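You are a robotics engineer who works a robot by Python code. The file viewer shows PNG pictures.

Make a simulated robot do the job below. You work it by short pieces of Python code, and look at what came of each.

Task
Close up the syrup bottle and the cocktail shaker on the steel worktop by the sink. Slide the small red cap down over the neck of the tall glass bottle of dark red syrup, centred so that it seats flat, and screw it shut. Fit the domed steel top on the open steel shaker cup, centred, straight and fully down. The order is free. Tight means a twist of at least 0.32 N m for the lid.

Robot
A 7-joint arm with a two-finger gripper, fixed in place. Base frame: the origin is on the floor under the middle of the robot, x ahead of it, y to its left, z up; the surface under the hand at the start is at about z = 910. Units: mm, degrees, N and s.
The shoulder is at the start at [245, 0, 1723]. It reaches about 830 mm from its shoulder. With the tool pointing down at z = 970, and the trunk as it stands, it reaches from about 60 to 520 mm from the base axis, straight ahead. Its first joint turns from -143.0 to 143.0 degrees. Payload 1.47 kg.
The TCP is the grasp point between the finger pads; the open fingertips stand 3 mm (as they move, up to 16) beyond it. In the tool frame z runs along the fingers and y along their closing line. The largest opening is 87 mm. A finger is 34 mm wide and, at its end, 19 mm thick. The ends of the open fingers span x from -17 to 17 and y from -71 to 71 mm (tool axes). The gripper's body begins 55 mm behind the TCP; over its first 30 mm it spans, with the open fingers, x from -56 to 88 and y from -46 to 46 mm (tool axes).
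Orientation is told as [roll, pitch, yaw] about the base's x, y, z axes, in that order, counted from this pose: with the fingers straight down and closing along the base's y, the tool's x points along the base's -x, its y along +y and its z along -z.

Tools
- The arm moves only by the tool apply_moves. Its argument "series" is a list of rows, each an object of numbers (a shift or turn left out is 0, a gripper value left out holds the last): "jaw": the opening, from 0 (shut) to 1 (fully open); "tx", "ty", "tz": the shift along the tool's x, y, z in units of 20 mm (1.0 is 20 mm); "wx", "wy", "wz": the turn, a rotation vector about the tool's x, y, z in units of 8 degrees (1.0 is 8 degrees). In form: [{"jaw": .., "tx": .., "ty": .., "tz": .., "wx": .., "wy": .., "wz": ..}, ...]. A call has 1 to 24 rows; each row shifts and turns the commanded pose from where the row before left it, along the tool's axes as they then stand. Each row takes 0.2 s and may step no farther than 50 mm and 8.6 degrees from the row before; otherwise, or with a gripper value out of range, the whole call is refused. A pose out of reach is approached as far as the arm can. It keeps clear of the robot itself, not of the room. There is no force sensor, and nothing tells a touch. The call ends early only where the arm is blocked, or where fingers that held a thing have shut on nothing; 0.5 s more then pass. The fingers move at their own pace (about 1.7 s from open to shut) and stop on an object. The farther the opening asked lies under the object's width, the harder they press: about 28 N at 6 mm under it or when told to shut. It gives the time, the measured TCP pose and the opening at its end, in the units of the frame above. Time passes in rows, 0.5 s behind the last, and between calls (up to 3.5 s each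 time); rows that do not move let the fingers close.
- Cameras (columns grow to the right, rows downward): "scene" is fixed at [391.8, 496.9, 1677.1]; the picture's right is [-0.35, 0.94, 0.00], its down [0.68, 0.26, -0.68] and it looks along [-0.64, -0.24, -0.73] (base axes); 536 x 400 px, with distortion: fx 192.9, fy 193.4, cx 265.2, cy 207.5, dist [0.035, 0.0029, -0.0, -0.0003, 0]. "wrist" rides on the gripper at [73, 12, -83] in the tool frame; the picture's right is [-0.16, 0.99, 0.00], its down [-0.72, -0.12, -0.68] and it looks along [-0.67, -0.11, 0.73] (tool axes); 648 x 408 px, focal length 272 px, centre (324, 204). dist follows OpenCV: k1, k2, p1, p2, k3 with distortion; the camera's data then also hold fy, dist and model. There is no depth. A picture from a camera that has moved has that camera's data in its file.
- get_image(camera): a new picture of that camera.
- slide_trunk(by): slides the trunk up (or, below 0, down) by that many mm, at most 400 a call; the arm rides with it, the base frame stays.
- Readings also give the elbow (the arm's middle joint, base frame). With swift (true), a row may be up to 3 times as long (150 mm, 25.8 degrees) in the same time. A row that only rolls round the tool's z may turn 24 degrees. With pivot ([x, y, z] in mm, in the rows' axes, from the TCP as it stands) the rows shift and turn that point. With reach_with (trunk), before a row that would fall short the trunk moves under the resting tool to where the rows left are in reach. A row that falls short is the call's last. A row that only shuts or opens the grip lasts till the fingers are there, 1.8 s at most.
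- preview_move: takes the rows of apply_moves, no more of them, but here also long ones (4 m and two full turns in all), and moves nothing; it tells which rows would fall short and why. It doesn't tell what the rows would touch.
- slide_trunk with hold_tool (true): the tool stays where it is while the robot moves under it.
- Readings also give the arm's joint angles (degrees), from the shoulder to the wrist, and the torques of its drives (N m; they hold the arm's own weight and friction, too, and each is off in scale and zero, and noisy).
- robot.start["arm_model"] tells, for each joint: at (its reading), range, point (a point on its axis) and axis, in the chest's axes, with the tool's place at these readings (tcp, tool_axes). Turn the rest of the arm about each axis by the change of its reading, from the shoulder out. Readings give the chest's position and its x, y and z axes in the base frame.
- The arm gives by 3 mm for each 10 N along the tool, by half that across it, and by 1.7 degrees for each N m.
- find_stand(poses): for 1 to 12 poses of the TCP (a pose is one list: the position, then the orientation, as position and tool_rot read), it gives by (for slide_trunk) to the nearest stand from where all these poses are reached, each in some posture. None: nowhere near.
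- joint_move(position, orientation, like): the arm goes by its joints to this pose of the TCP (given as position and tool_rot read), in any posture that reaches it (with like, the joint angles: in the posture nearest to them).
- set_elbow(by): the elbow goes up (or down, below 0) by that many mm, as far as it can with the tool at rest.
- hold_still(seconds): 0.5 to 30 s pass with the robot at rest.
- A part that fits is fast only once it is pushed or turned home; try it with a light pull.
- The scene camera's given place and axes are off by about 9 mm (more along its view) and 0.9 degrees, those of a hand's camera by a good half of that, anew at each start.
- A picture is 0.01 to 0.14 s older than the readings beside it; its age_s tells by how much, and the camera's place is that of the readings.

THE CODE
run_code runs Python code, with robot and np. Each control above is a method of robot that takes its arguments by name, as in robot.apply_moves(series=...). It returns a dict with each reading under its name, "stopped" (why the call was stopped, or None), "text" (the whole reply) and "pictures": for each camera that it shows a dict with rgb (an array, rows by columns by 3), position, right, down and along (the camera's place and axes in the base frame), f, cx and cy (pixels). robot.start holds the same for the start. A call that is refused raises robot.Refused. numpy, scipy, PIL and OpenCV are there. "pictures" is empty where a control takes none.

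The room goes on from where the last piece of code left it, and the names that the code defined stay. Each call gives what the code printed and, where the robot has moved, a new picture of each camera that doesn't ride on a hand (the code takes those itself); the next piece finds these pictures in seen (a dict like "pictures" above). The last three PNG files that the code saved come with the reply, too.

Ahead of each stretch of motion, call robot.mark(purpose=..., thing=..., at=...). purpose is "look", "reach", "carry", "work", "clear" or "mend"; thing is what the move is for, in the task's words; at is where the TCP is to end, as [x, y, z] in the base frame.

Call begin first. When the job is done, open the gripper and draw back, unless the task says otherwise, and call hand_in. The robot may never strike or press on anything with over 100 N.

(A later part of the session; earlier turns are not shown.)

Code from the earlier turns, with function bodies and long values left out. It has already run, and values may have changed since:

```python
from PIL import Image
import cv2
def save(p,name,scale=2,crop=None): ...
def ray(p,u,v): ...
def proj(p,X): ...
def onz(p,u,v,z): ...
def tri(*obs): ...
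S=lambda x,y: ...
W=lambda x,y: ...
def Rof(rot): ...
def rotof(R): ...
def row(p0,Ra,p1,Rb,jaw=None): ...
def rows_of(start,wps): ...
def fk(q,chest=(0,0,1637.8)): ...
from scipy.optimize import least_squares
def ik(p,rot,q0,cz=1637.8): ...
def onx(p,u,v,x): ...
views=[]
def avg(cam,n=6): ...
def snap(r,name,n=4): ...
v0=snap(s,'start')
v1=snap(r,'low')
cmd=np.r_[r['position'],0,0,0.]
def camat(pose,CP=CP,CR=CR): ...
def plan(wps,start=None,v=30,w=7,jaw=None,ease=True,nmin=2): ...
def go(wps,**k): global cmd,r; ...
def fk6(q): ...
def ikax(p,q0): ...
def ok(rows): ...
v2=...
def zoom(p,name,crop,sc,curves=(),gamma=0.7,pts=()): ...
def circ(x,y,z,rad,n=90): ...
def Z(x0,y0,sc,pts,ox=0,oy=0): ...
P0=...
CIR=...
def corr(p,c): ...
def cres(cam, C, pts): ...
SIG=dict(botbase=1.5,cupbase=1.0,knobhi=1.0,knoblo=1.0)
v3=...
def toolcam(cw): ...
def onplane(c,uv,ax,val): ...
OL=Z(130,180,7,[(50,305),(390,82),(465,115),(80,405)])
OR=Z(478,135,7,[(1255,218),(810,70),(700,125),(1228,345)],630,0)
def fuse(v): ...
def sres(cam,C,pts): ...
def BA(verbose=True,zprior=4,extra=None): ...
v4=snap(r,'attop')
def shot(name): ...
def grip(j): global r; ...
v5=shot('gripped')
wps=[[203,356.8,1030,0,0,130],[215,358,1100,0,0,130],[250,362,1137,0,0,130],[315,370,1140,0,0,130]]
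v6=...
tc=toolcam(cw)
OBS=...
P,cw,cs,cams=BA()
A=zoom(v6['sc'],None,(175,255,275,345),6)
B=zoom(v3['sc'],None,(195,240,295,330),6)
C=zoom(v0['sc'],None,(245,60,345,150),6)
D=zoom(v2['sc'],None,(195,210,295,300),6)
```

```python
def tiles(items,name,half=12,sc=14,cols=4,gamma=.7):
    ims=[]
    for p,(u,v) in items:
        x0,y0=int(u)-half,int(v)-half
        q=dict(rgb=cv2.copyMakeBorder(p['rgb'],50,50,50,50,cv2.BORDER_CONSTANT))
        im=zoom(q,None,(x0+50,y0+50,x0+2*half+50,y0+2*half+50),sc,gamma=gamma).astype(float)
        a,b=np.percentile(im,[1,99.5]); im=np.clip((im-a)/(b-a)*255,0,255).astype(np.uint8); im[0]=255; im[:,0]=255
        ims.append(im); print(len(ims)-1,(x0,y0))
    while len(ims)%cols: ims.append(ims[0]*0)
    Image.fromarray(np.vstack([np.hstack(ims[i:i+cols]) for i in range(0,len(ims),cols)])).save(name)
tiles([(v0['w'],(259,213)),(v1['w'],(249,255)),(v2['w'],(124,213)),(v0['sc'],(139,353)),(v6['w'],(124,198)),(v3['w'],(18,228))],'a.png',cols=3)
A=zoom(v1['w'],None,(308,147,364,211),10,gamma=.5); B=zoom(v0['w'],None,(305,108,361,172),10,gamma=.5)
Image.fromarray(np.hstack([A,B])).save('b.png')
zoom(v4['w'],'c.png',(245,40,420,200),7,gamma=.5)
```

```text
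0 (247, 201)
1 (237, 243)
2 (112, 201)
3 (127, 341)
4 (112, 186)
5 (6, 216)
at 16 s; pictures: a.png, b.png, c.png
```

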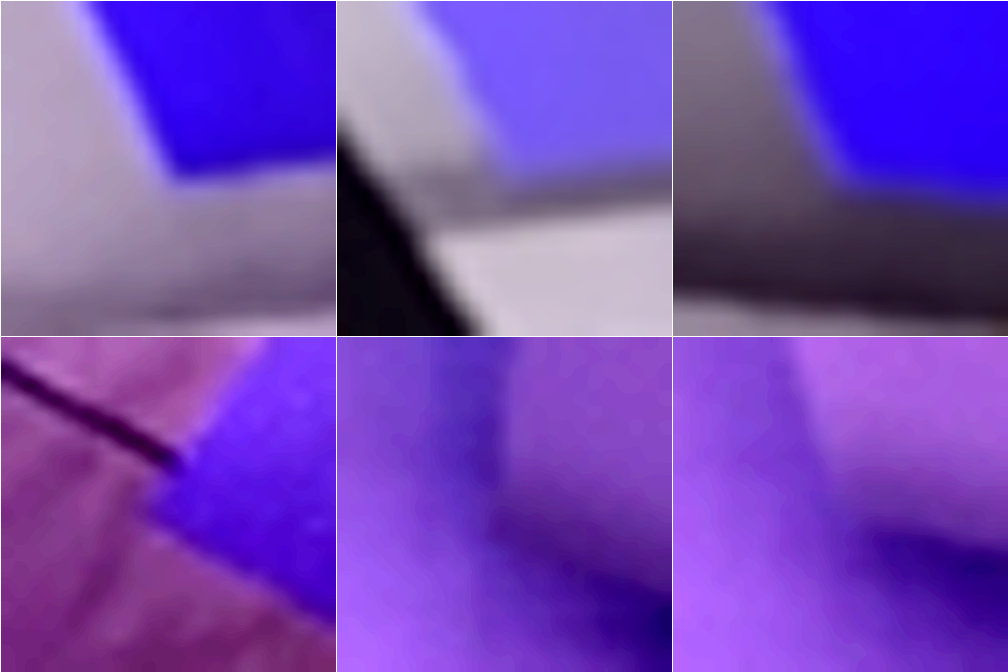

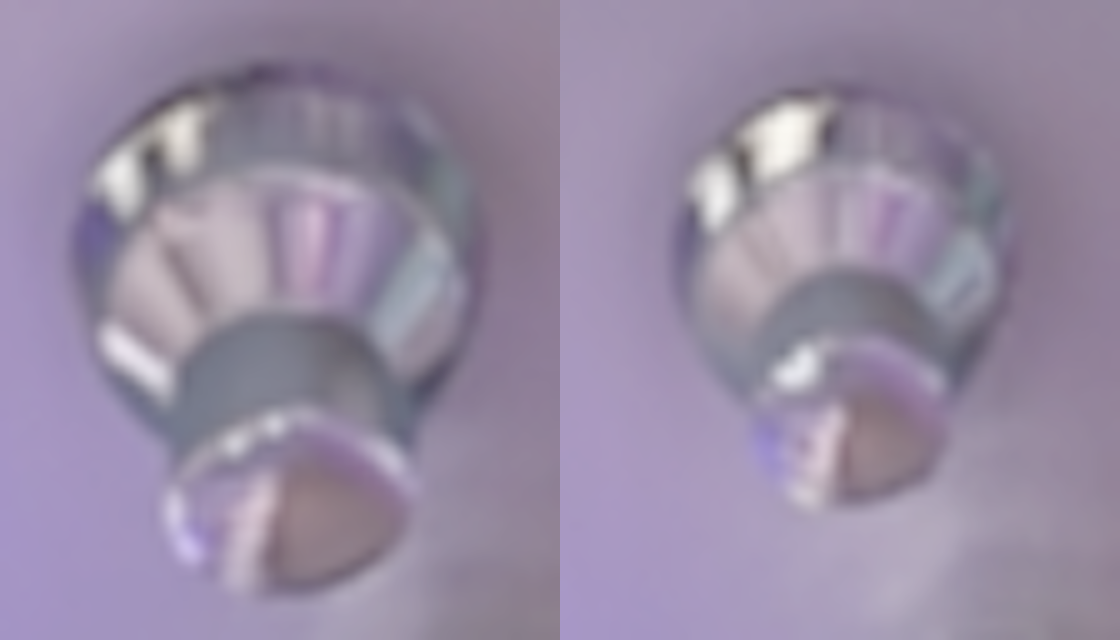

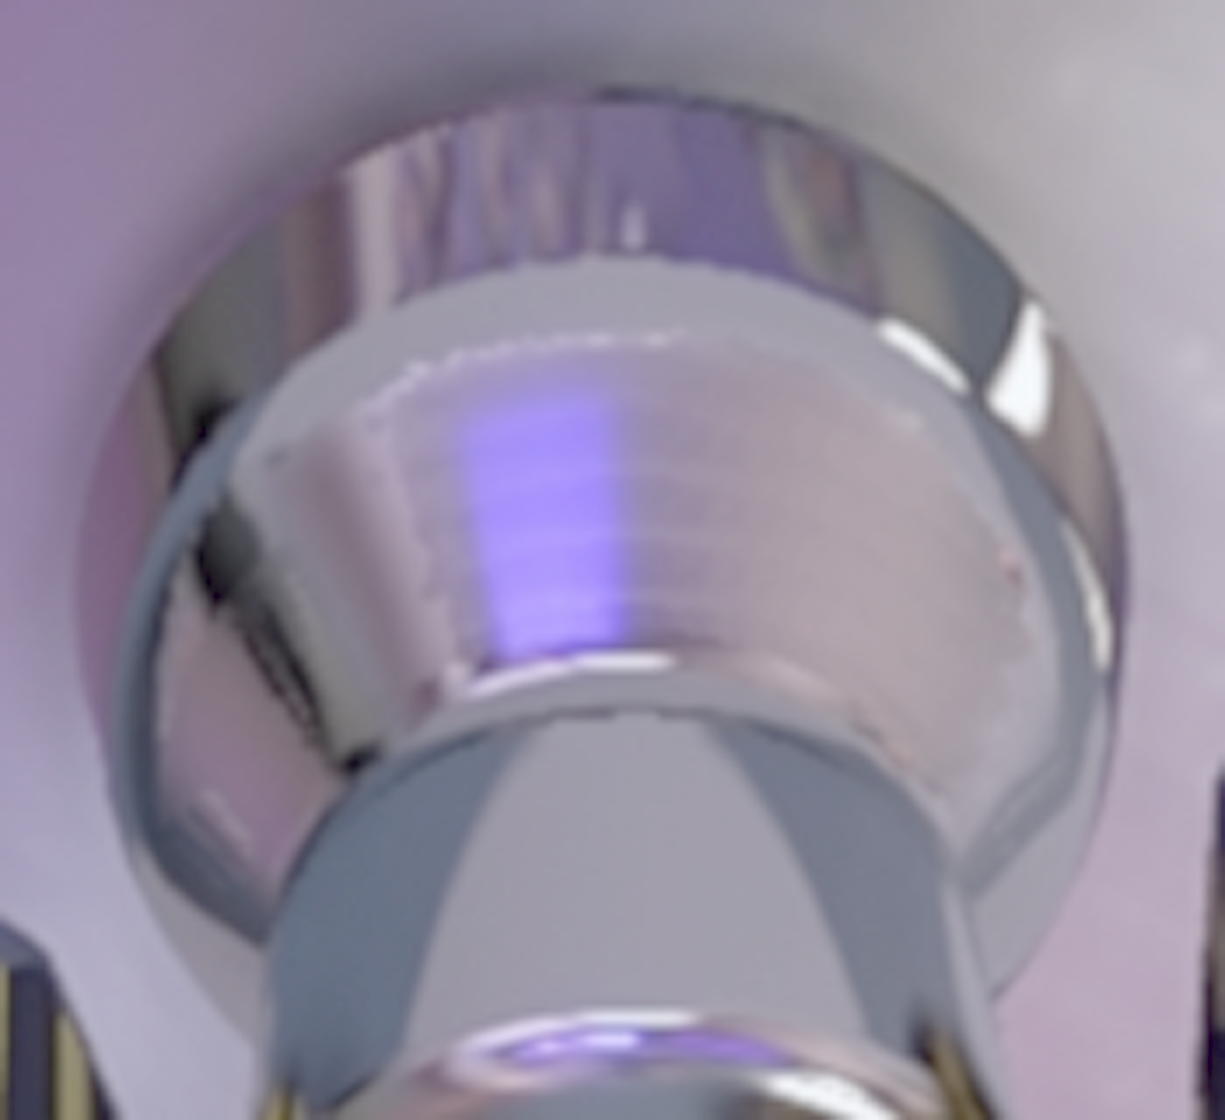

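```python
PTS=[(0,'corner',Z(247,201,14,[(170,188)])[0]),(1,'corner',Z(237,243,14,[(503-336,187)])[0]),(2,'corner',Z(112,201,14,[(835-672,192)])[0]),('s','corner',Z(127,341,14,[(143,512-336)])[0])]
CIR.update(topbase=('tx','ty','tz0','tr'),topbase2=('t2x','t2y','tz0','tr'),cupbase=('ux','uy','uz0','ur2'),topsh=('tx','ty','tz1','tr1'),topsh2=('t2x','t2y','tz1','tr1'),cupin=('ux','uy','uz1','ur3'))
P0.update(tz0=922,uz0=912,tz1=935,tr1=38,uz1=914,ur3=28)
OBS=[o for o in OBS if not (o[0]==1 and o[1]=='topbase')]
OBS+=[(4,'topsh',Z(245,40,7,[(125,650),(160,535),(240,415),(330,340),(400,300),(500,268),(620,255),(740,266),(860,310),(970,385),(1050,490)])),
(3,'topsh',Z(250,20,7,[(285,390),(330,275),(400,190),(480,128),(570,97),(660,87),(760,103),(850,150),(930,220)])),
(2,'topsh',Z(275,35,8,[(150,340),(215,240),(300,180),(480,160),(570,195),(640,265)])),
(6,'topsh2',Z(115,0,5,[(905,135),(950,60),(1020,17),(1090,8),(1160,28),(1220,75),(1255,140)])),
(6,'cupin',Z(115,0,5,[(510,20),(518,90),(548,165),(600,222),(660,250),(720,253),(775,228)]))]
SIG.update(knobhi=2.,knoblo=2.,knobhi2=1.5,knoblo2=1.5,topsh=.8,topsh2=.8,cupin=.8,cupbase=1.5)
P,cw,cs,cams=BA()
zoom(v1['w'],'b.png',(300,145,390,290),8,[proj(cams[1],circ(*[P[k] for k in CIR[n]]))-.5 for n in ('topbase','cuprim','cupbase')]+[proj(cams[1],circ(P['tx'],P['ty'],P['zt'],40.5))-.5],gamma=.5)
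```

```text
zt=909.7±3.6, ux=363.9±0.8, uy=375.7±0.8, uz=1051.6±3.9, ur=41.4±0.2, ur2=30.1±2.2, tx=203.4±0.4, ty=356.9±0.4, tr=43.0±0.4, kr=22.0±0.3, kz0=968.3±4.6, kz1=997.8±4.0, cx=1.2±1.6, cy=158.3±2.1, cz=926.0±3.7, cr=15.9±0.3, bx=50.7±0.7, by=461.3±0.4, rz=1189.8±3.8, rr=15.2±0.2, br=35.5±1.0, mz=1210.0±100.0, mr=13.0±100.0, bR=36.2±0.3, kr0=22.8±0.6, bz0=912.4±4.4, tz0=923.6±4.1, t2x=286.2±0.7, t2y=357.1±0.6, kz2=963.0±100.0, kr2=24.0±100.0, uz0=911.2±5.4, tz1=938.2±4.0, tr1=37.1±0.4, uz1=914.5±5.4, ur3=29.4±1.0
cw [-5.73 -2.44 -4.83 -0.21 -0.18  0.72] [0.49 2.61 2.87 0.1  0.13 0.14] cs [-8.94 -0.48  1.61 -0.1  -0.46 -0.08] [ 79.    6.9 -85.2]
[(2, 'cuprim', 0.46), (1, 'cuprim', 0.46), (0, 'cuprim', 0.47), ('s', 'cuprim', 0.41), (2, 'cupbase', 0.24), (1, 'cupbase', 0.21), (2, 'topbase', 0.47), (2, 'knoblo', 0.2), (1, 'knoblo', 0.35), (2, 'knobhi', 0.56), (1, 'knobhi', 0.53), ('s', 'knobhi', 0.38), (1, 'captop', 0.15), (0, 'captop', 0.19), (1, 'capbase', 0.2), (0, 'capbase', 0.19), (1, 'ring', 0.41), (0, 'ring', 0.52), ('s', 'ring', 0.15), (1, 'botbase', 0.52), (3, 'topbase', 0.44), (3, 'knoblo', 0.72), (3, 'knobhi', 0.97), (3, 'botbase', 0.2), (0, 'botbase', 0.27), (6, 'cuprim', 0.44), (6, 'knobhi2', 0.31), (6, 'knoblo2', 0.29), (6, 'topbase2', 1.71), (4, 'topbase', 0.37), (4, 'topsh', 0.27), (3, 'topsh', 0.43), (2, 'topsh', 0.52), (6, 'topsh2', 0.6), (6, 'cupin', 0.26)]
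[(1, 'bot', [0.5, 0.4, -0.0, -0.2, 0.4, 0.4]), (0, 'bot', [0.4, 0.2, -0.3, 0.1, 0.0, 0.4]), (3, 'bot', [-0.3, -0.1, -0.4, -0.5]), ('s', 'bot', [-0.0, -0.5, -0.7, 0.1])]
[(0, 'corner', [0.1, 0.3]), (1, 'corner', [0.5, -0.3]), (2, 'corner', [-0.4, -0.1]), ('s', 'corner', [0.2, 0.2])] {'corner': [450.0, 80.4, 914.8]}
at 16 s; pictures: b.png
```

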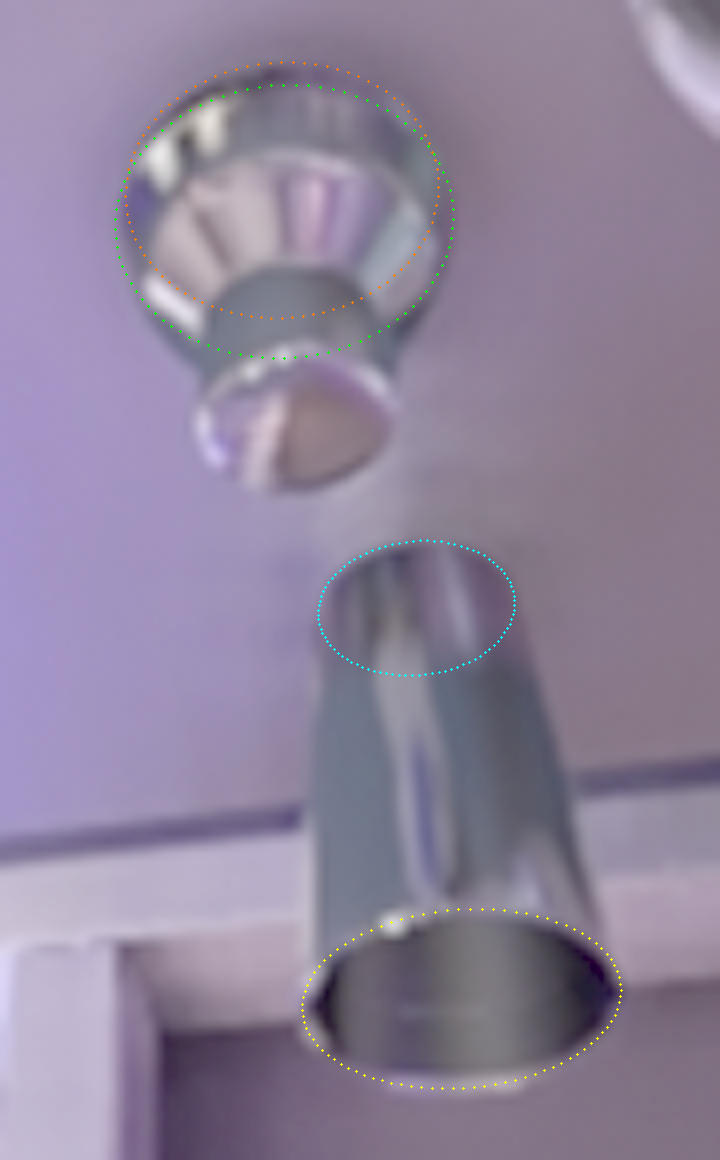

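```python
OBS=[o for o in OBS if o[1]!='topbase2']
tie=lambda P:np.array([(P['bz0']-P['zt']-1)/1.5,(P['uz0']-P['zt']-.5)/1,(P['uz1']-P['zt']-1.5)/1.5])
P,cw,cs,cams=BA(extra=tie)
tc=toolcam(cw); print([onplane(tc,a,0,17).round(1) for a in list(OL[:2])+list(OR[:2])+list(Z(200,30,4,[(290,530),(800,452)]))], onplane(tc,(345,294.5),2,-55))
tx,ty=P['t2x'],P['t2y']
wps=[[281,360,1100,0,7,172],[tx-3,ty-.7,1035,0,12,193]]
print(robot.preview_move(series=rows_of(cmd,wps+[[tx,ty,979,0,12,193],[tx-15,ty-3,1020,0,12,193],[tx-20,ty-4,1130,0,12,193],[320,365,1138,0,12,193],[364,376,1135,0,12,193],[364,376,1095,0,12,193]]))['text'])
if ok(plan(wps,v=20,jaw=.72)[0]):
    robot.mark(purpose='mend',thing='domed steel top',at=[tx,ty,979])
    go(wps,v=20,jaw=.72); v7=shot('regrip'); save(v7['w'],'b.png',2)
    c=corr(v7['w'],cw)
    zoom(v7['w'],'a.png',(240,70,420,260),6,[proj(c,circ(*[P[k] for k in CIR[n]]))-.5 for n in ('topbase2','topsh2','knobhi2','cuprim')])
```

```text
zt=910.5±3.1, ux=363.8±0.8, uy=375.8±0.8, uz=1050.7±3.1, ur=41.3±0.2, ur2=30.3±1.4, tx=203.4±0.4, ty=356.9±0.4, tr=42.8±0.4, kr=22.0±0.3, kz0=967.8±4.0, kz1=997.1±3.2, cx=1.0±1.1, cy=159.2±1.2, cz=926.8±3.3, cr=15.8±0.3, bx=50.7±0.7, by=461.2±0.4, rz=1188.9±3.2, rr=15.2±0.2, br=35.5±0.9, mz=1210.0±100.0, mr=13.0±100.0, bR=36.2±0.3, kr0=22.8±0.6, bz0=911.5±3.2, tz0=922.9±3.3, t2x=286.1±0.7, t2y=357.3±0.6, kz2=963.0±100.0, kr2=24.0±100.0, uz0=911.0±3.2, tz1=937.8±3.3, tr1=37.0±0.4, uz1=912.2±3.3, ur3=29.8±0.6
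cw [-5.76 -2.94 -3.94 -0.2  -0.17  0.72] [0.49 2.14 2.45 0.1  0.13 0.14] cs [-8.95 -0.04  2.72 -0.12 -0.46 -0.09] [ 78.8   6.9 -84.2]
[(2, 'cuprim', 0.47), (1, 'cuprim', 0.46), (0, 'cuprim', 0.47), ('s', 'cuprim', 0.42), (2, 'cupbase', 0.26), (1, 'cupbase', 0.21), (2, 'topbase', 0.49), (2, 'knoblo', 0.15), (1, 'knoblo', 0.35), (2, 'knobhi', 0.54), (1, 'knobhi', 0.54), ('s', 'knobhi', 0.38), (1, 'captop', 0.15), (0, 'captop', 0.18), (1, 'capbase', 0.21), (0, 'capbase', 0.2), (1, 'ring', 0.4), (0, 'ring', 0.53), ('s', 'ring', 0.15), (1, 'botbase', 0.53), (3, 'topbase', 0.41), (3, 'knoblo', 0.76), (3, 'knobhi', 0.99), (3, 'botbase', 0.2), (0, 'botbase', 0.29), (6, 'cuprim', 0.43), (6, 'knobhi2', 0.28), (6, 'knoblo2', 0.41), (4, 'topbase', 0.38), (4, 'topsh', 0.21), (3, 'topsh', 0.41), (2, 'topsh', 0.54), (6, 'topsh2', 0.53), (6, 'cupin', 0.28)]
[(1, 'bot', [0.5, 0.4, -0.0, -0.2, 0.4, 0.4]), (0, 'bot', [0.3, 0.2, -0.4, 0.2, 0.1, 0.4]), (3, 'bot', [-0.3, -0.1, -0.4, -0.5]), ('s', 'bot', [-0.0, -0.5, -0.7, 0.1])]
[(0, 'corner', [0.1, 0.4]), (1, 'corner', [0.5, -0.3]), (2, 'corner', [-0.4, -0.1]), ('s', 'corner', [0.2, 0.2])] {'corner': [449.9, 80.7, 913.9]}
[array([ 17. , -74. , -14.6]), array([ 17. , -60.6,   1. ]), array([ 17. ,  73.9, -14.2]), array([17. , 62.5,  1.7]), array([ 17. , -25.5,  13. ]), array([17. , 28.1, 13.2])] [ 25.15808393   2.3616261  -55.        ]
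every row is in reach
12 every row is in reach
cmd [ 283.1  356.6 1035.     0.    12.   193. ]
clock: 18.7
position: [284.3, 356.6, 1036.4]
tool_rot: [0.0, 12.0, -167.3]
width: 64.0
joint angles: [-63.2, 5.3, -28.4, 20.4, -65.2, -31.5, -124.0]
joint torques: [-0.07, 7.92, -3.54, 1.7, -0.32, 0.09, -0.14]
elbow: [177.4, 194.6, 1247.9]
joints allow a turn about the tool's z of: [290.0, -50.0]
trunk travel left (down, up): [-856.0, 384.0]
chest position: [-0.1, -1.9, 1480.3]
chest axes: [[1.0, 0.0, 0.0001], [0.0, 1.0, 0.0001], [-0.0001, -0.0001, 1.0]]
view 7
at 19 s; pictures: scene, b.png, a.png
```

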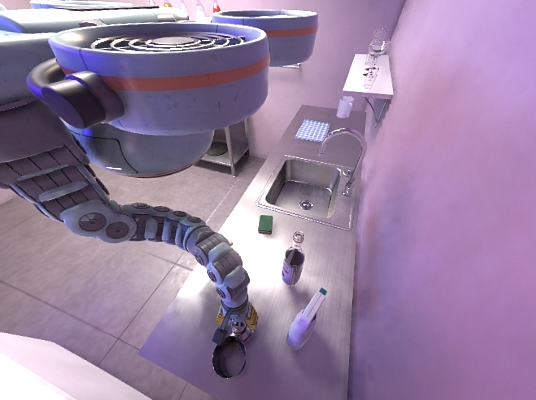

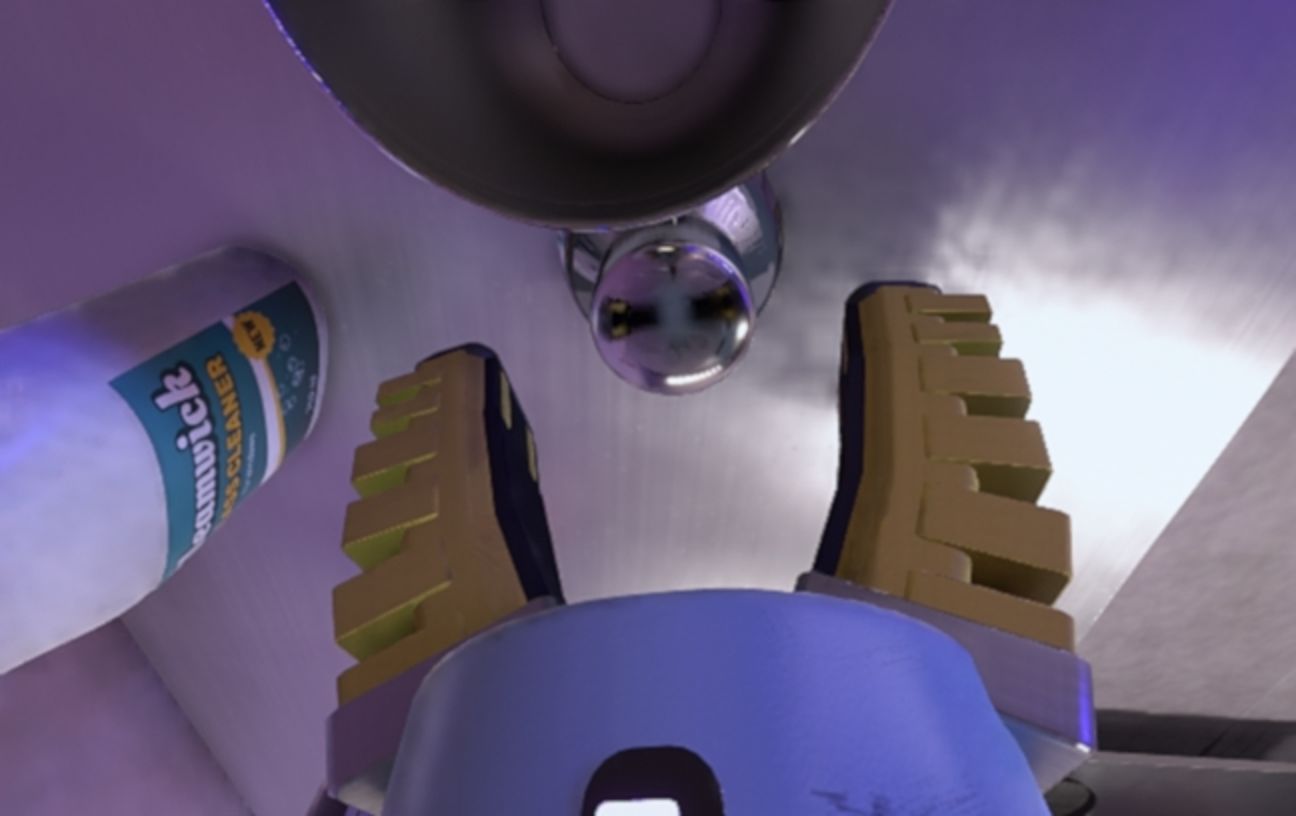

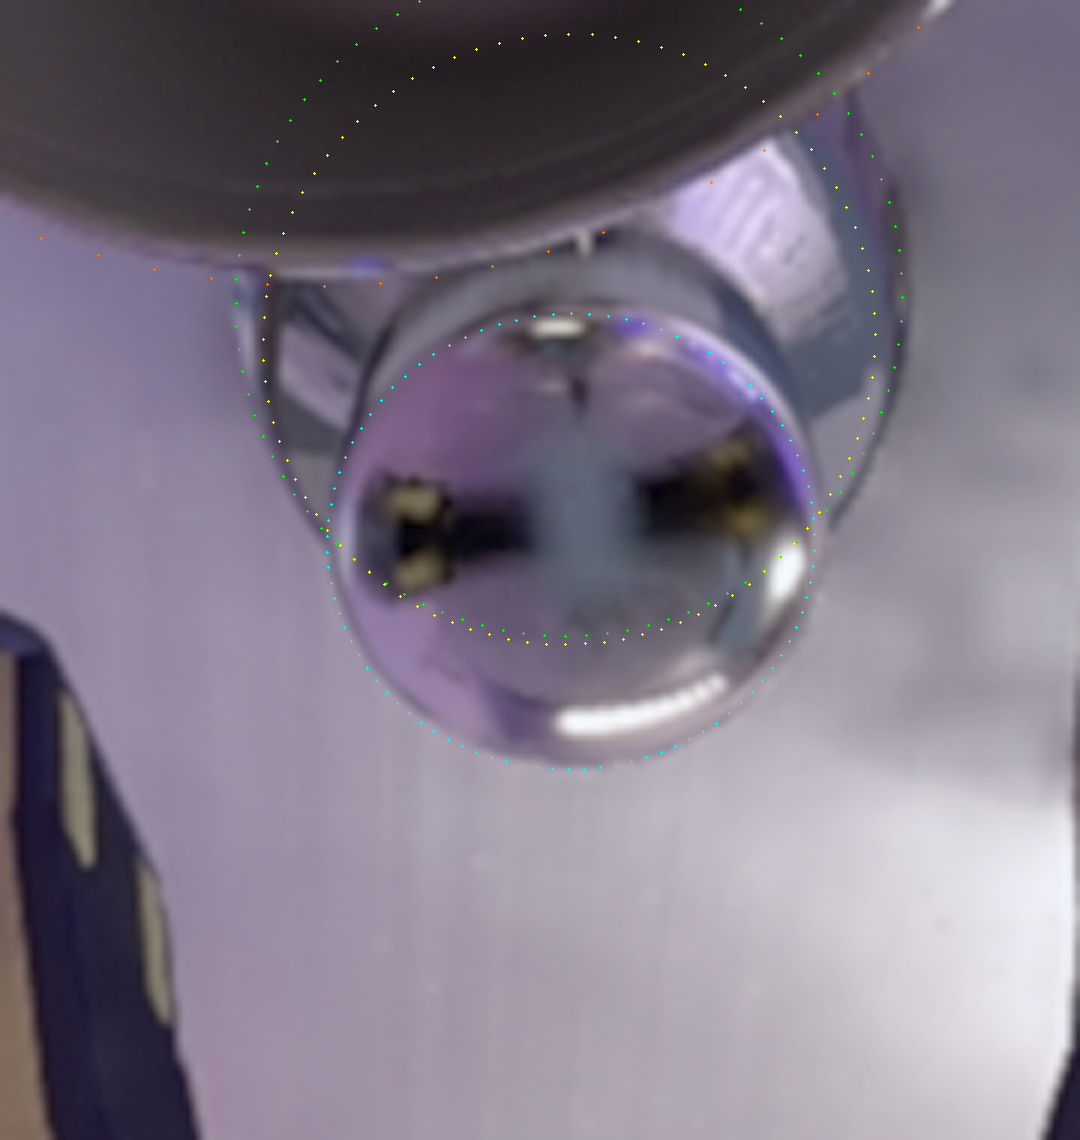

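```python
zoom(v7['w'],'c.png',(120,0,460,130),4)
robot.mark(purpose='mend',thing='domed steel top',at=[286,357,979])
go([[285.7,356.9,979,0,12,193]],v=18)
v8=shot('at2')
grip(0.0)
v9=shot('grip2'); save(v9['w'],'b.png',2)
c=corr(v9['w'],cw)
A=zoom(v8['w'],None,(220,90,440,300),3);B=zoom(v9['w'],None,(220,90,440,300),3,[proj(c,circ(*[P[k] for k in CIR[n]]))-.5 for n in ('topbase2','topsh2','knobhi2','cuprim')])
Image.fromarray(np.hstack([A,B])).save('a.png')
```

```text
cmd [285.7 356.9 979.    0.   12.  193. ]
clock: 20.3
position: [285.9, 356.8, 980.3]
tool_rot: [0.0, 12.0, -167.4]
width: 64.0
joint angles: [-56.2, 5.2, -25.3, 16.1, -58.9, -27.8, -116.1]
joint torques: [0.05, 7.24, -4.52, 2.3, -0.33, 0.06, -0.13]
elbow: [198.9, 193.3, 1220.5]
joints allow a turn about the tool's z of: [280.0, -50.0]
trunk travel left (down, up): [-856.0, 384.0]
chest position: [-0.1, -1.9, 1480.3]
chest axes: [[1.0, 0.0, 0.0], [0.0, 1.0, 0.0], [0.0, 0.0, 1.0]]
view 8
clock: 21.5
position: [285.9, 356.9, 980.2]
tool_rot: [0.1, 11.9, -166.9]
width: 42.8
joint angles: [-56.1, 5.2, -25.3, 16.0, -58.9, -27.8, -116.5]
joint torques: [0.1, 7.64, -4.09, 2.42, -0.29, 0.13, -0.09]
elbow: [199.7, 194.3, 1222.2]
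joints allow a turn about the tool's z of: [280.0, -50.0]
trunk travel left (down, up): [-856.0, 384.0]
chest position: [-0.1, -1.9, 1480.3]
chest axes: [[1.0, 0.0, 0.0], [0.0, 1.0, 0.0], [0.0, 0.0, 1.0]]
view 9
at 22 s; pictures: scene, c.png, b.png, a.png
```

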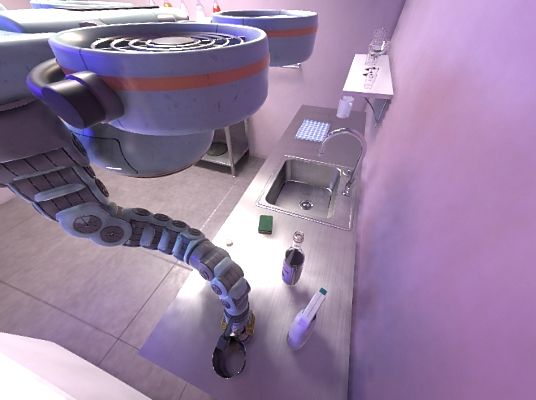

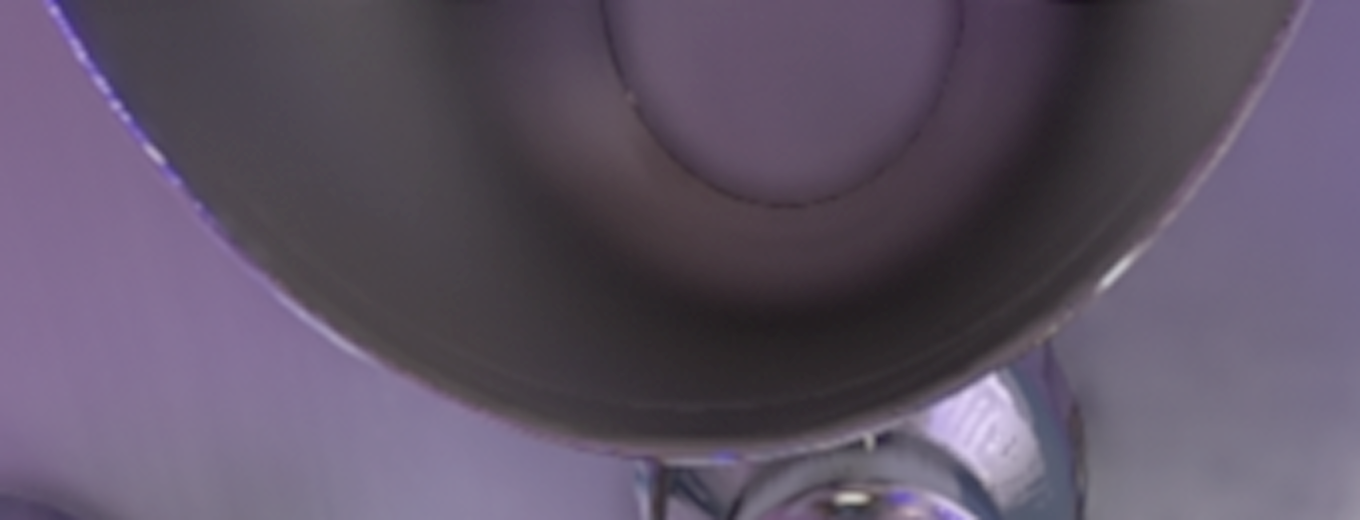

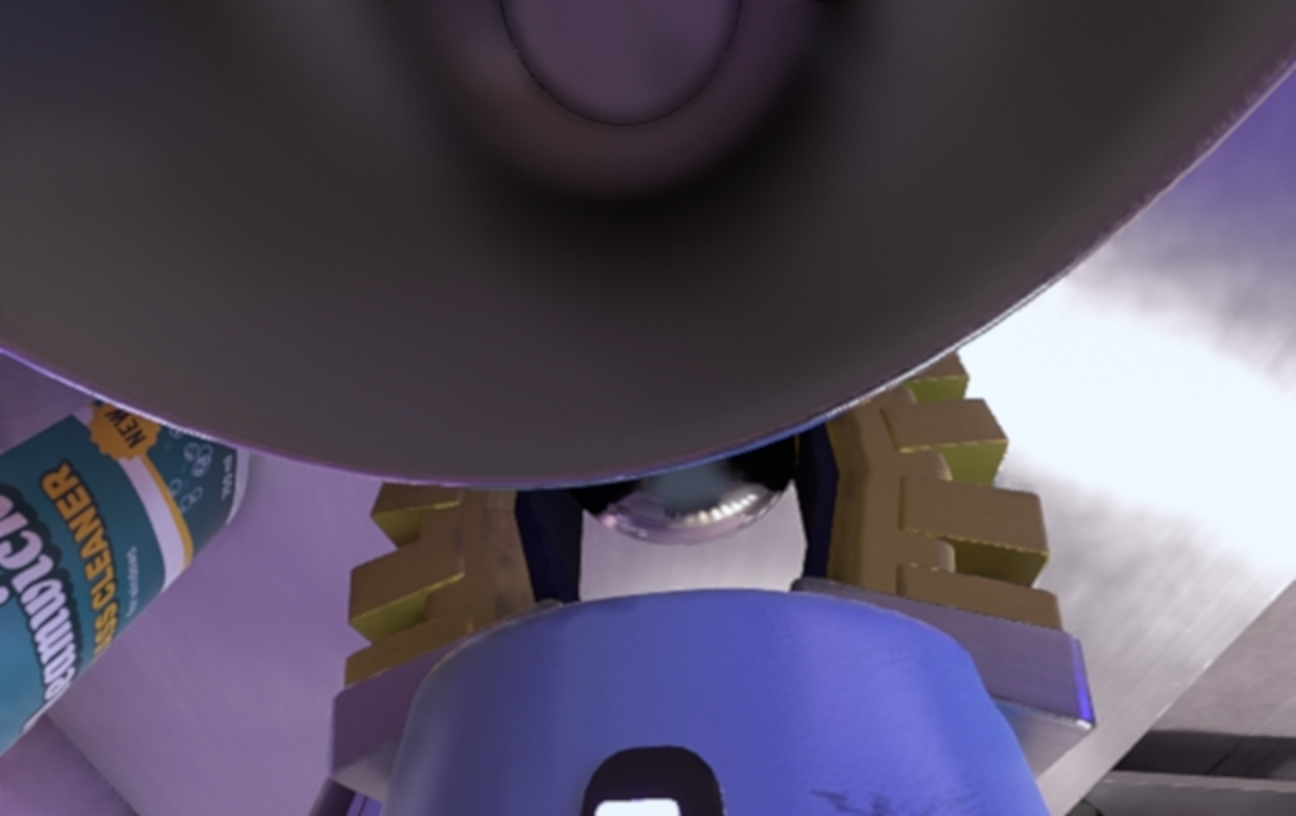

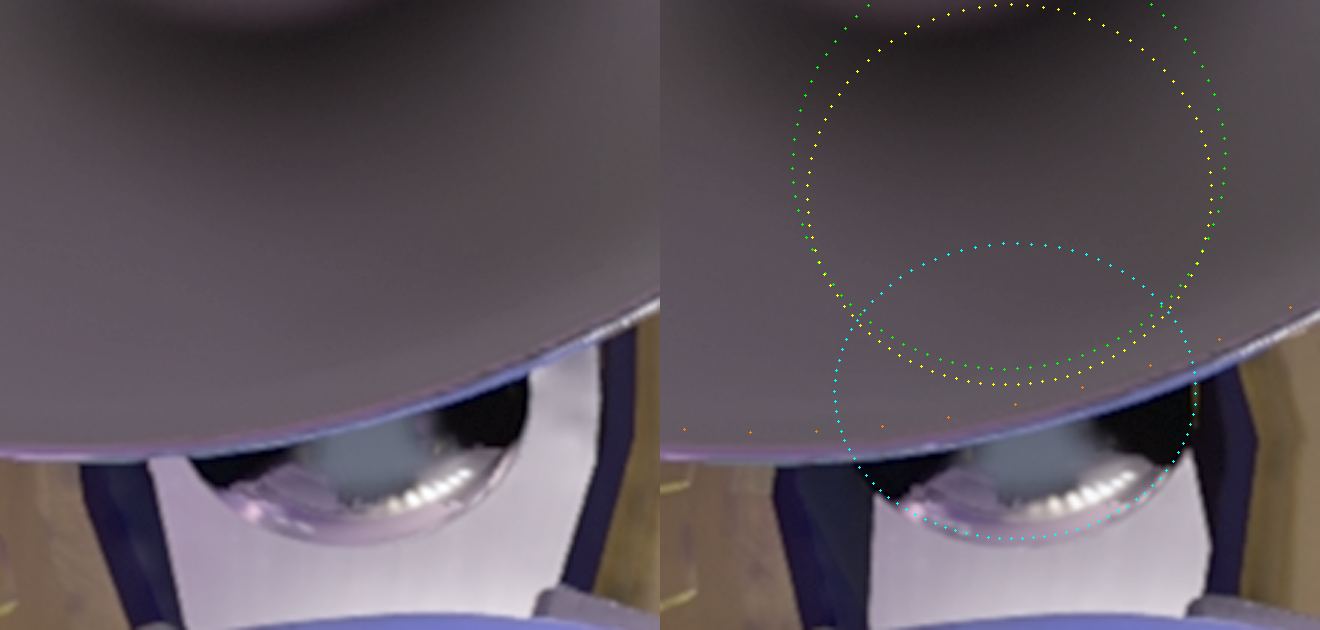

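```python
robot.mark(purpose='carry',thing='domed steel top',at=[364,376,1107])
go([[283,356.3,987,0,12,193],[275,354.4,1008,0,12,193]],v=12)
v10=shot('lift1'); save(v10['w'],'b.png',2)
A=zoom(v9['w'],None,(270,190,420,300),4);B=zoom(v10['w'],None,(270,190,420,300),4)
Image.fromarray(np.hstack([A,B])).save('a.png')
```

```text
cmd [ 275.   354.4 1008.     0.    12.   193. ]
clock: 22.9
position: [274.5, 352.2, 1008.0]
tool_rot: [0.1, 12.0, -166.9]
width: 42.5
joint angles: [-61.1, 4.8, -27.3, 18.6, -63.0, -29.7, -119.7]
joint torques: [0.06, 9.01, -3.87, 2.92, -0.32, 0.26, -0.05]
elbow: [180.7, 190.9, 1234.4]
joints allow a turn about the tool's z of: [290.0, -50.0]
trunk travel left (down, up): [-856.0, 384.0]
chest position: [-0.1, -1.9, 1480.3]
chest axes: [[1.0, 0.0, -0.0001], [0.0, 1.0, 0.0], [0.0001, 0.0, 1.0]]
view 10
at 23 s; pictures: scene, b.png, a.png
```

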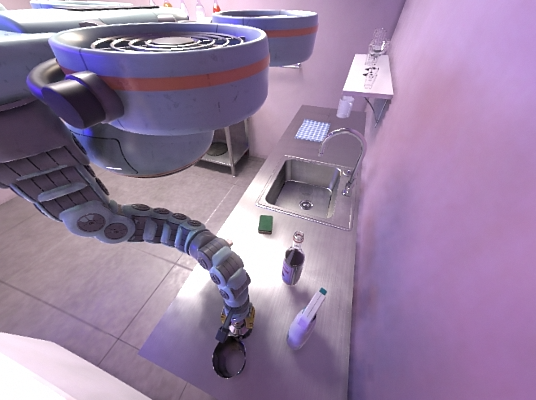

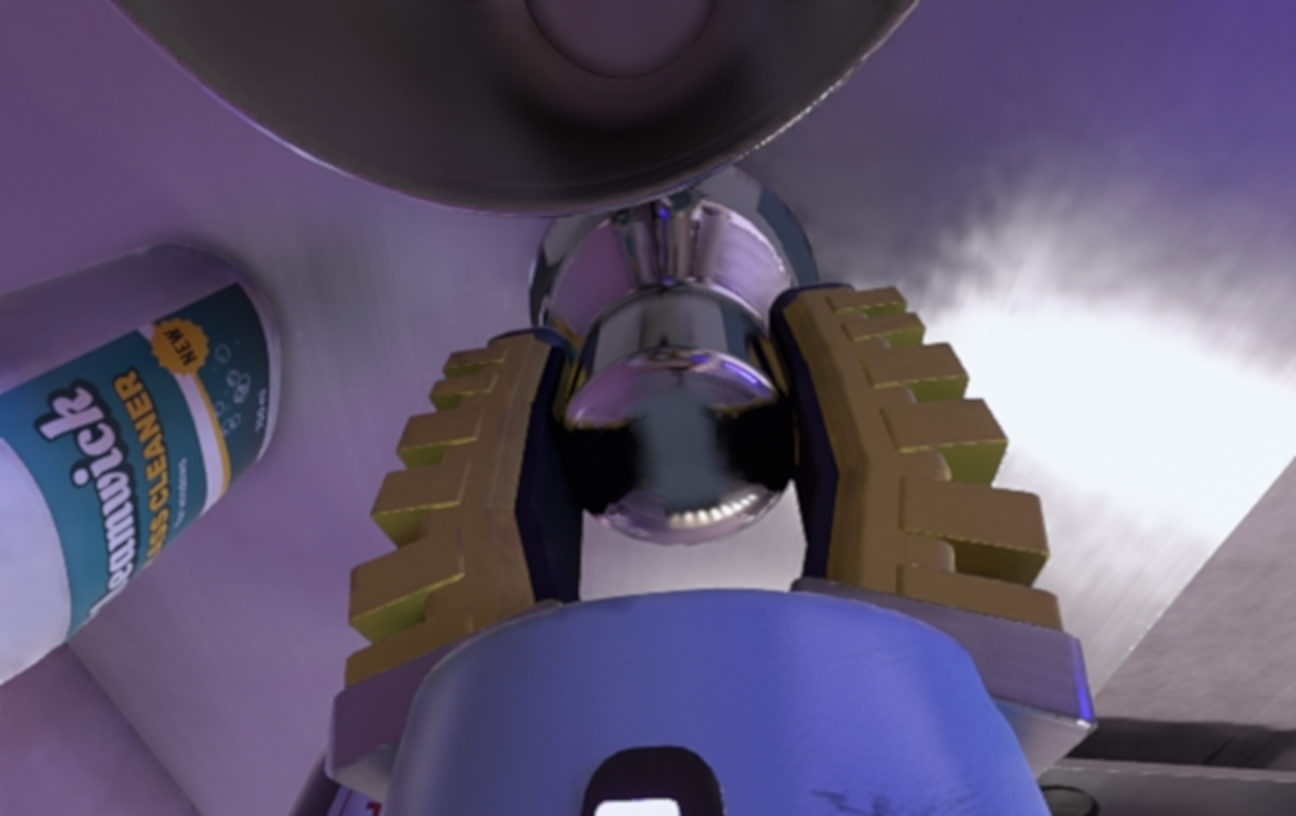

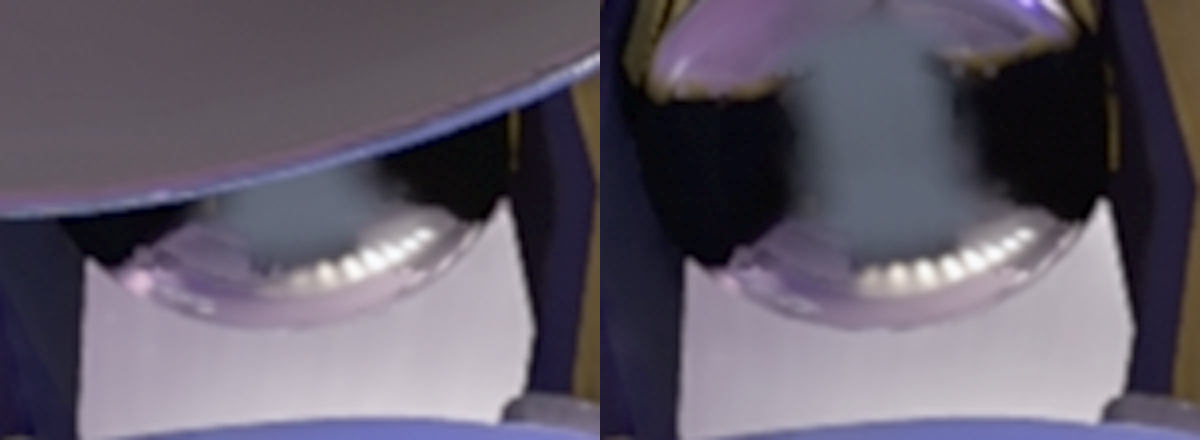

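```python
OBS+=[(7,'cuprim',Z(120,0,4,[(52,5),(100,83),(153,152),(205,215),(285,300),(350,347),(440,395),(530,432),(630,453),(725,457),(810,447),(900,418),(1000,366),(1055,328),(1113,275),(1185,190),(1240,112),(1300,10)])),
(7,'cupin',Z(120,0,4,[(604,10),(630,97),(675,165),(730,198),(795,206),(860,186),(918,130),(952,60),(963,10)])),
(7,'knobhi2',Z(240,70,6,[(335,540),(365,425),(450,340),(560,310),(680,330),(775,405),(820,520),(795,635),(710,725),(580,768),(450,740),(365,650)])),
(10,'cuprim',Z(0,0,2,[(115,2),(180,67),(258,125),(340,172),(440,205),(520,216),(600,209),(700,179),(770,138),(840,82),(915,3)])),
(9,'cuprim',Z(0,0,2,[(4,352),(100,398),(220,442),(380,478),(500,487),(640,477),(760,445),(870,395),(980,330),(1110,236),(1200,157),(1290,66)]))]
P,cw,cs,cams=BA(extra=tie)
ux,uy=P['ux'],P['uy']
wps=[[268,353,1060,0,12,193],[270,353.5,1120,0,12,193],[300,361,1137,0,12,193],[345,371,1135,0,12,193],[ux,uy,1128,0,12,193]]
if ok(plan(wps,v=18)[0]):
    robot.mark(purpose='carry',thing='domed steel top',at=[ux,uy,1108])
    go(wps,v=18); v11=shot('overcup'); save(v11['w'],'b.png',2)
    c=corr(v11['w'],cw); dd=v11['pos']-v9['pos']
    zoom(v11['w'],'a.png',(245,40,425,190),7,[proj(c,circ(*[P[k] for k in CIR['topbase2']])+dd)-.5,proj(c,circ(*[P[k] for k in CIR['cuprim']]))-.5],gamma=.55)
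```

```text
zt=910.0±2.5, ux=363.4±0.5, uy=375.5±0.5, uz=1049.7±2.4, ur=41.2±0.2, ur2=30.3±1.3, tx=203.5±0.3, ty=356.9±0.4, tr=42.7±0.2, kr=21.9±0.2, kz0=966.7±3.3, kz1=996.2±2.3, cx=0.9±0.9, cy=159.7±1.1, cz=926.2±2.8, cr=15.8±0.3, bx=51.0±0.6, by=461.1±0.4, rz=1187.3±2.4, rr=15.2±0.2, br=35.6±0.9, mz=1210.0±100.0, mr=13.0±100.0, bR=36.2±0.3, kr0=22.7±0.5, bz0=910.8±2.6, tz0=922.0±2.3, t2x=285.8±0.5, t2y=357.1±0.4, kz2=963.0±100.0, kr2=24.0±100.0, uz0=910.4±2.7, tz1=936.7±2.4, tr1=36.9±0.2, uz1=911.9±2.6, ur3=29.6±0.3
cw [-5.89 -4.01 -2.65 -0.23 -0.15  0.76] [0.44 1.5  1.97 0.08 0.11 0.13] cs [-9.26  0.71  5.11 -0.18 -0.43 -0.05] [ 78.7   6.7 -82.5]
[(2, 'cuprim', 0.46), (1, 'cuprim', 0.44), (0, 'cuprim', 0.44), ('s', 'cuprim', 0.43), (2, 'cupbase', 0.23), (1, 'cupbase', 0.25), (2, 'topbase', 0.51), (2, 'knoblo', 0.15), (1, 'knoblo', 0.33), (2, 'knobhi', 0.6), (1, 'knobhi', 0.59), ('s', 'knobhi', 0.39), (1, 'captop', 0.15), (0, 'captop', 0.18), (1, 'capbase', 0.21), (0, 'capbase', 0.21), (1, 'ring', 0.4), (0, 'ring', 0.52), ('s', 'ring', 0.15), (1, 'botbase', 0.51), (3, 'topbase', 0.41), (3, 'knoblo', 0.77), (3, 'knobhi', 1.0), (3, 'botbase', 0.23), (0, 'botbase', 0.29), (6, 'cuprim', 0.42), (6, 'knobhi2', 0.35), (6, 'knoblo2', 0.4), (4, 'topbase', 0.37), (4, 'topsh', 0.21), (3, 'topsh', 0.38), (2, 'topsh', 0.54), (6, 'topsh2', 0.51), (6, 'cupin', 0.32), (7, 'cuprim', 0.49), (7, 'cupin', 0.42), (7, 'knobhi2', 0.46), (10, 'cuprim', 0.53), (9, 'cuprim', 0.62)]
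[(1, 'bot', [0.5, 0.4, -0.0, -0.2, 0.4, 0.4]), (0, 'bot', [0.3, 0.2, -0.4, 0.2, 0.1, 0.4]), (3, 'bot', [-0.3, -0.1, -0.3, -0.5]), ('s', 'bot', [-0.0, -0.5, -0.7, 0.1])]
[(0, 'corner', [0.2, 0.3]), (1, 'corner', [0.5, -0.3]), (2, 'corner', [-0.5, -0.1]), ('s', 'corner', [0.2, 0.3])] {'corner': [449.3, 81.1, 913.1]}
14 every row is in reach
cmd [ 363.4  375.5 1128.     0.    12.   193. ]
clock: 26.1
position: [363.7, 375.2, 1127.6]
tool_rot: [0.1, 11.9, -166.8]
width: 42.5
joint angles: [-54.7, 10.0, -30.6, 21.9, -69.0, -36.7, -139.9]
joint torques: [0.54, 10.88, -2.91, 2.58, -0.17, 0.36, -0.09]
elbow: [228.0, 238.5, 1300.2]
joints allow a turn about the tool's z of: [310.0, -30.0]
trunk travel left (down, up): [-856.0, 384.0]
chest position: [-0.6, 0.5, 1478.8]
chest axes: [[1.0, 0.0, -0.0001], [0.0, 1.0, -0.0001], [0.0001, 0.0001, 1.0]]
view 11
at 26 s; pictures: scene, b.png, a.png
```

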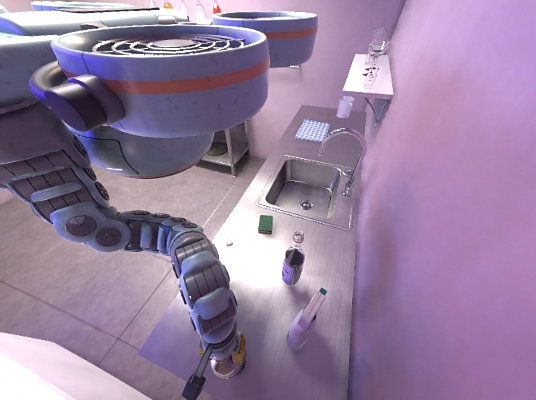

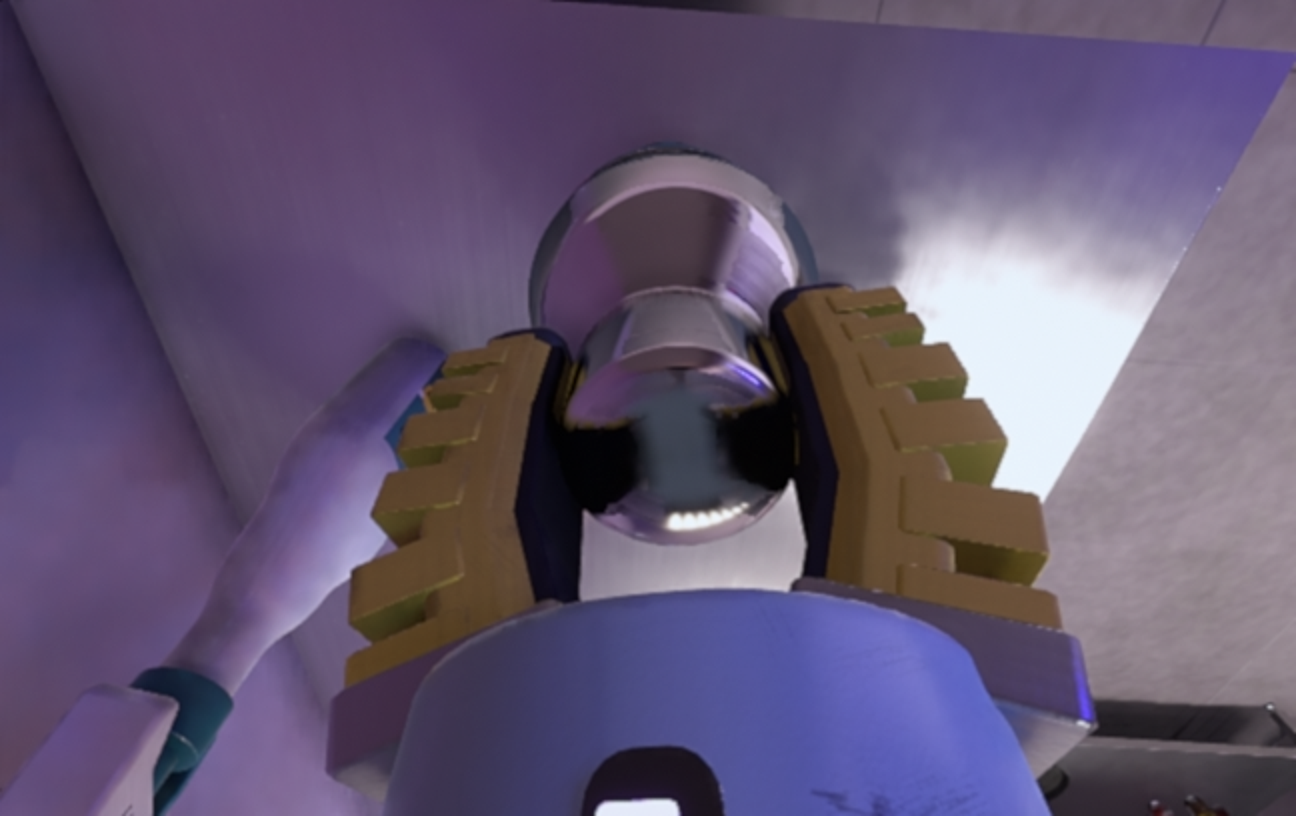

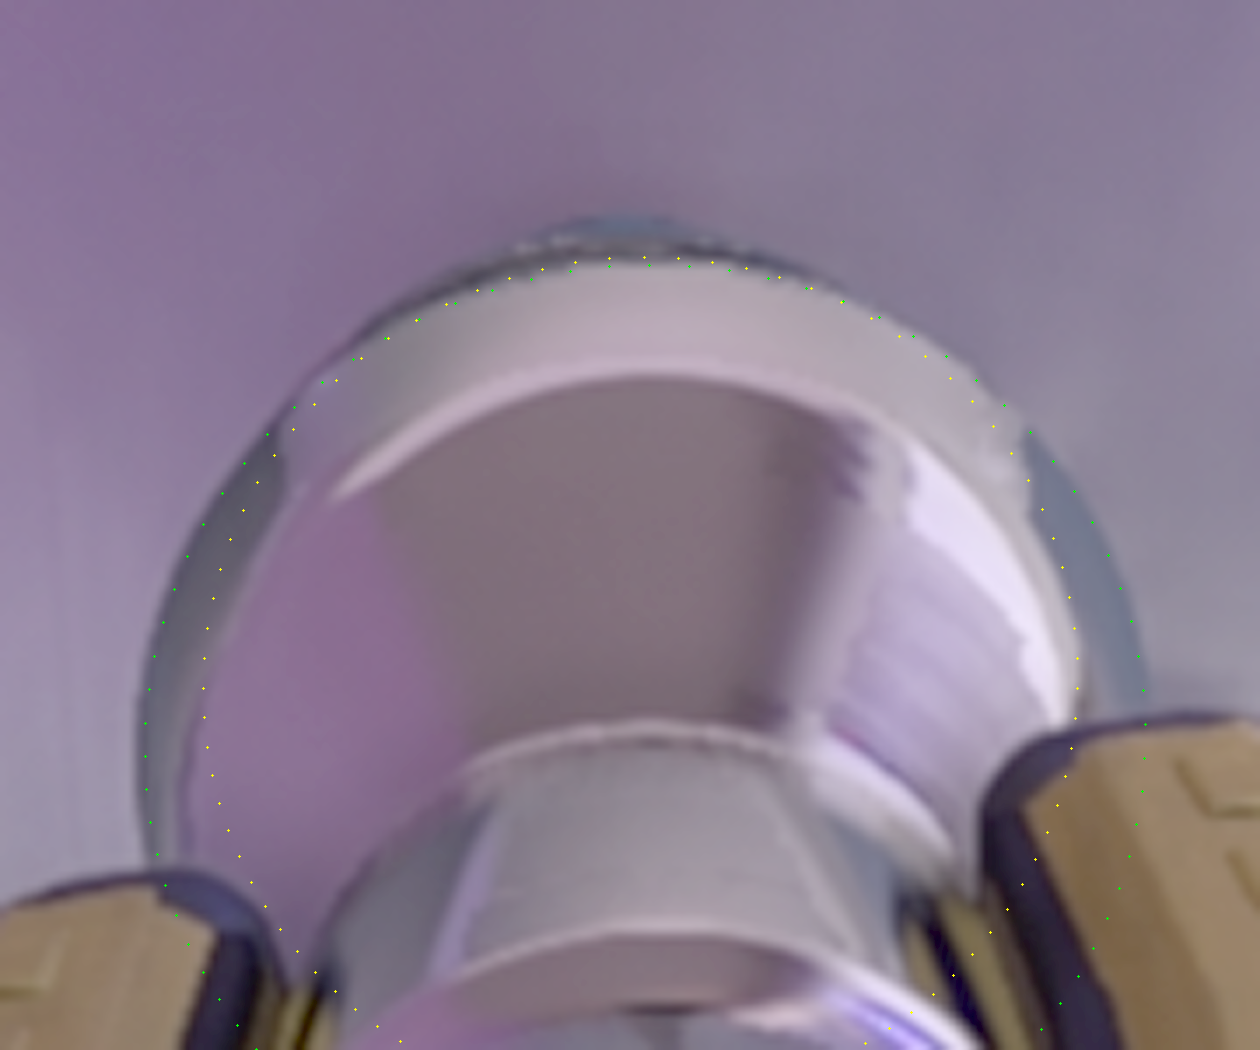

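```python
def fitc(c,pts,C,free=(0,1)):
    C=np.array(C,float); free=list(free)
    def f(x):
        D=C.copy(); D[free]=x; return cres(c,D,pts)
    rr=least_squares(f,C[free]); C[free]=rr.x
    return C.round(2),round(float(np.sqrt(np.mean(rr.fun**2))),2),np.sqrt(np.diag(np.linalg.inv(rr.jac.T@rr.jac))).round(2)*.4
c=corr(v11['w'],cw)
fl=Z(245,40,7,[(137,740),(150,620),(200,515),(280,420),(470,297),(560,272),(650,263),(760,271),(900,320),(965,362),(1030,425),(1110,550),(1147,680)])
print(fitc(c,fl,[363,375,P['tz0']+dd[2],P['tr']],(0,1,3)))
rm=Z(245,40,7,[(360,330),(410,297),(470,265),(520,243),(720,242),(770,256),(830,282)])
print(fitc(c,rm,[363,375,P['uz'],41.9]))
print(fitc(c,Z(245,40,7,[(535,234),(580,218),(630,214),(670,218),(705,235)]),[363,375,P['uz0'],P['ur2']]))
zoom(v11['w'],'a.png',(285,62,385,105),13,gamma=.55)
zoom(v11['sc'],'b.png',(195,320,265,390),13,[proj(cams['s'],circ(*[P[k] for k in CIR['topbase2']])+dd)-.5,proj(cams['s'],circ(*[P[k] for k in CIR['cuprim']]))-.5],gamma=.7)
```

```text
(array([ 362.99,  375.46, 1069.37,   43.45]), 0.4, array([0.216, 0.092, 0.168]))
(array([ 364.34,  376.62, 1049.7 ,   41.9 ]), 0.43, array([0.096, 0.228]))
(array([364.91, 377.09, 910.42,  30.32]), 0.15, array([0.18 , 0.568]))
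at 26 s; pictures: a.png, b.png
```

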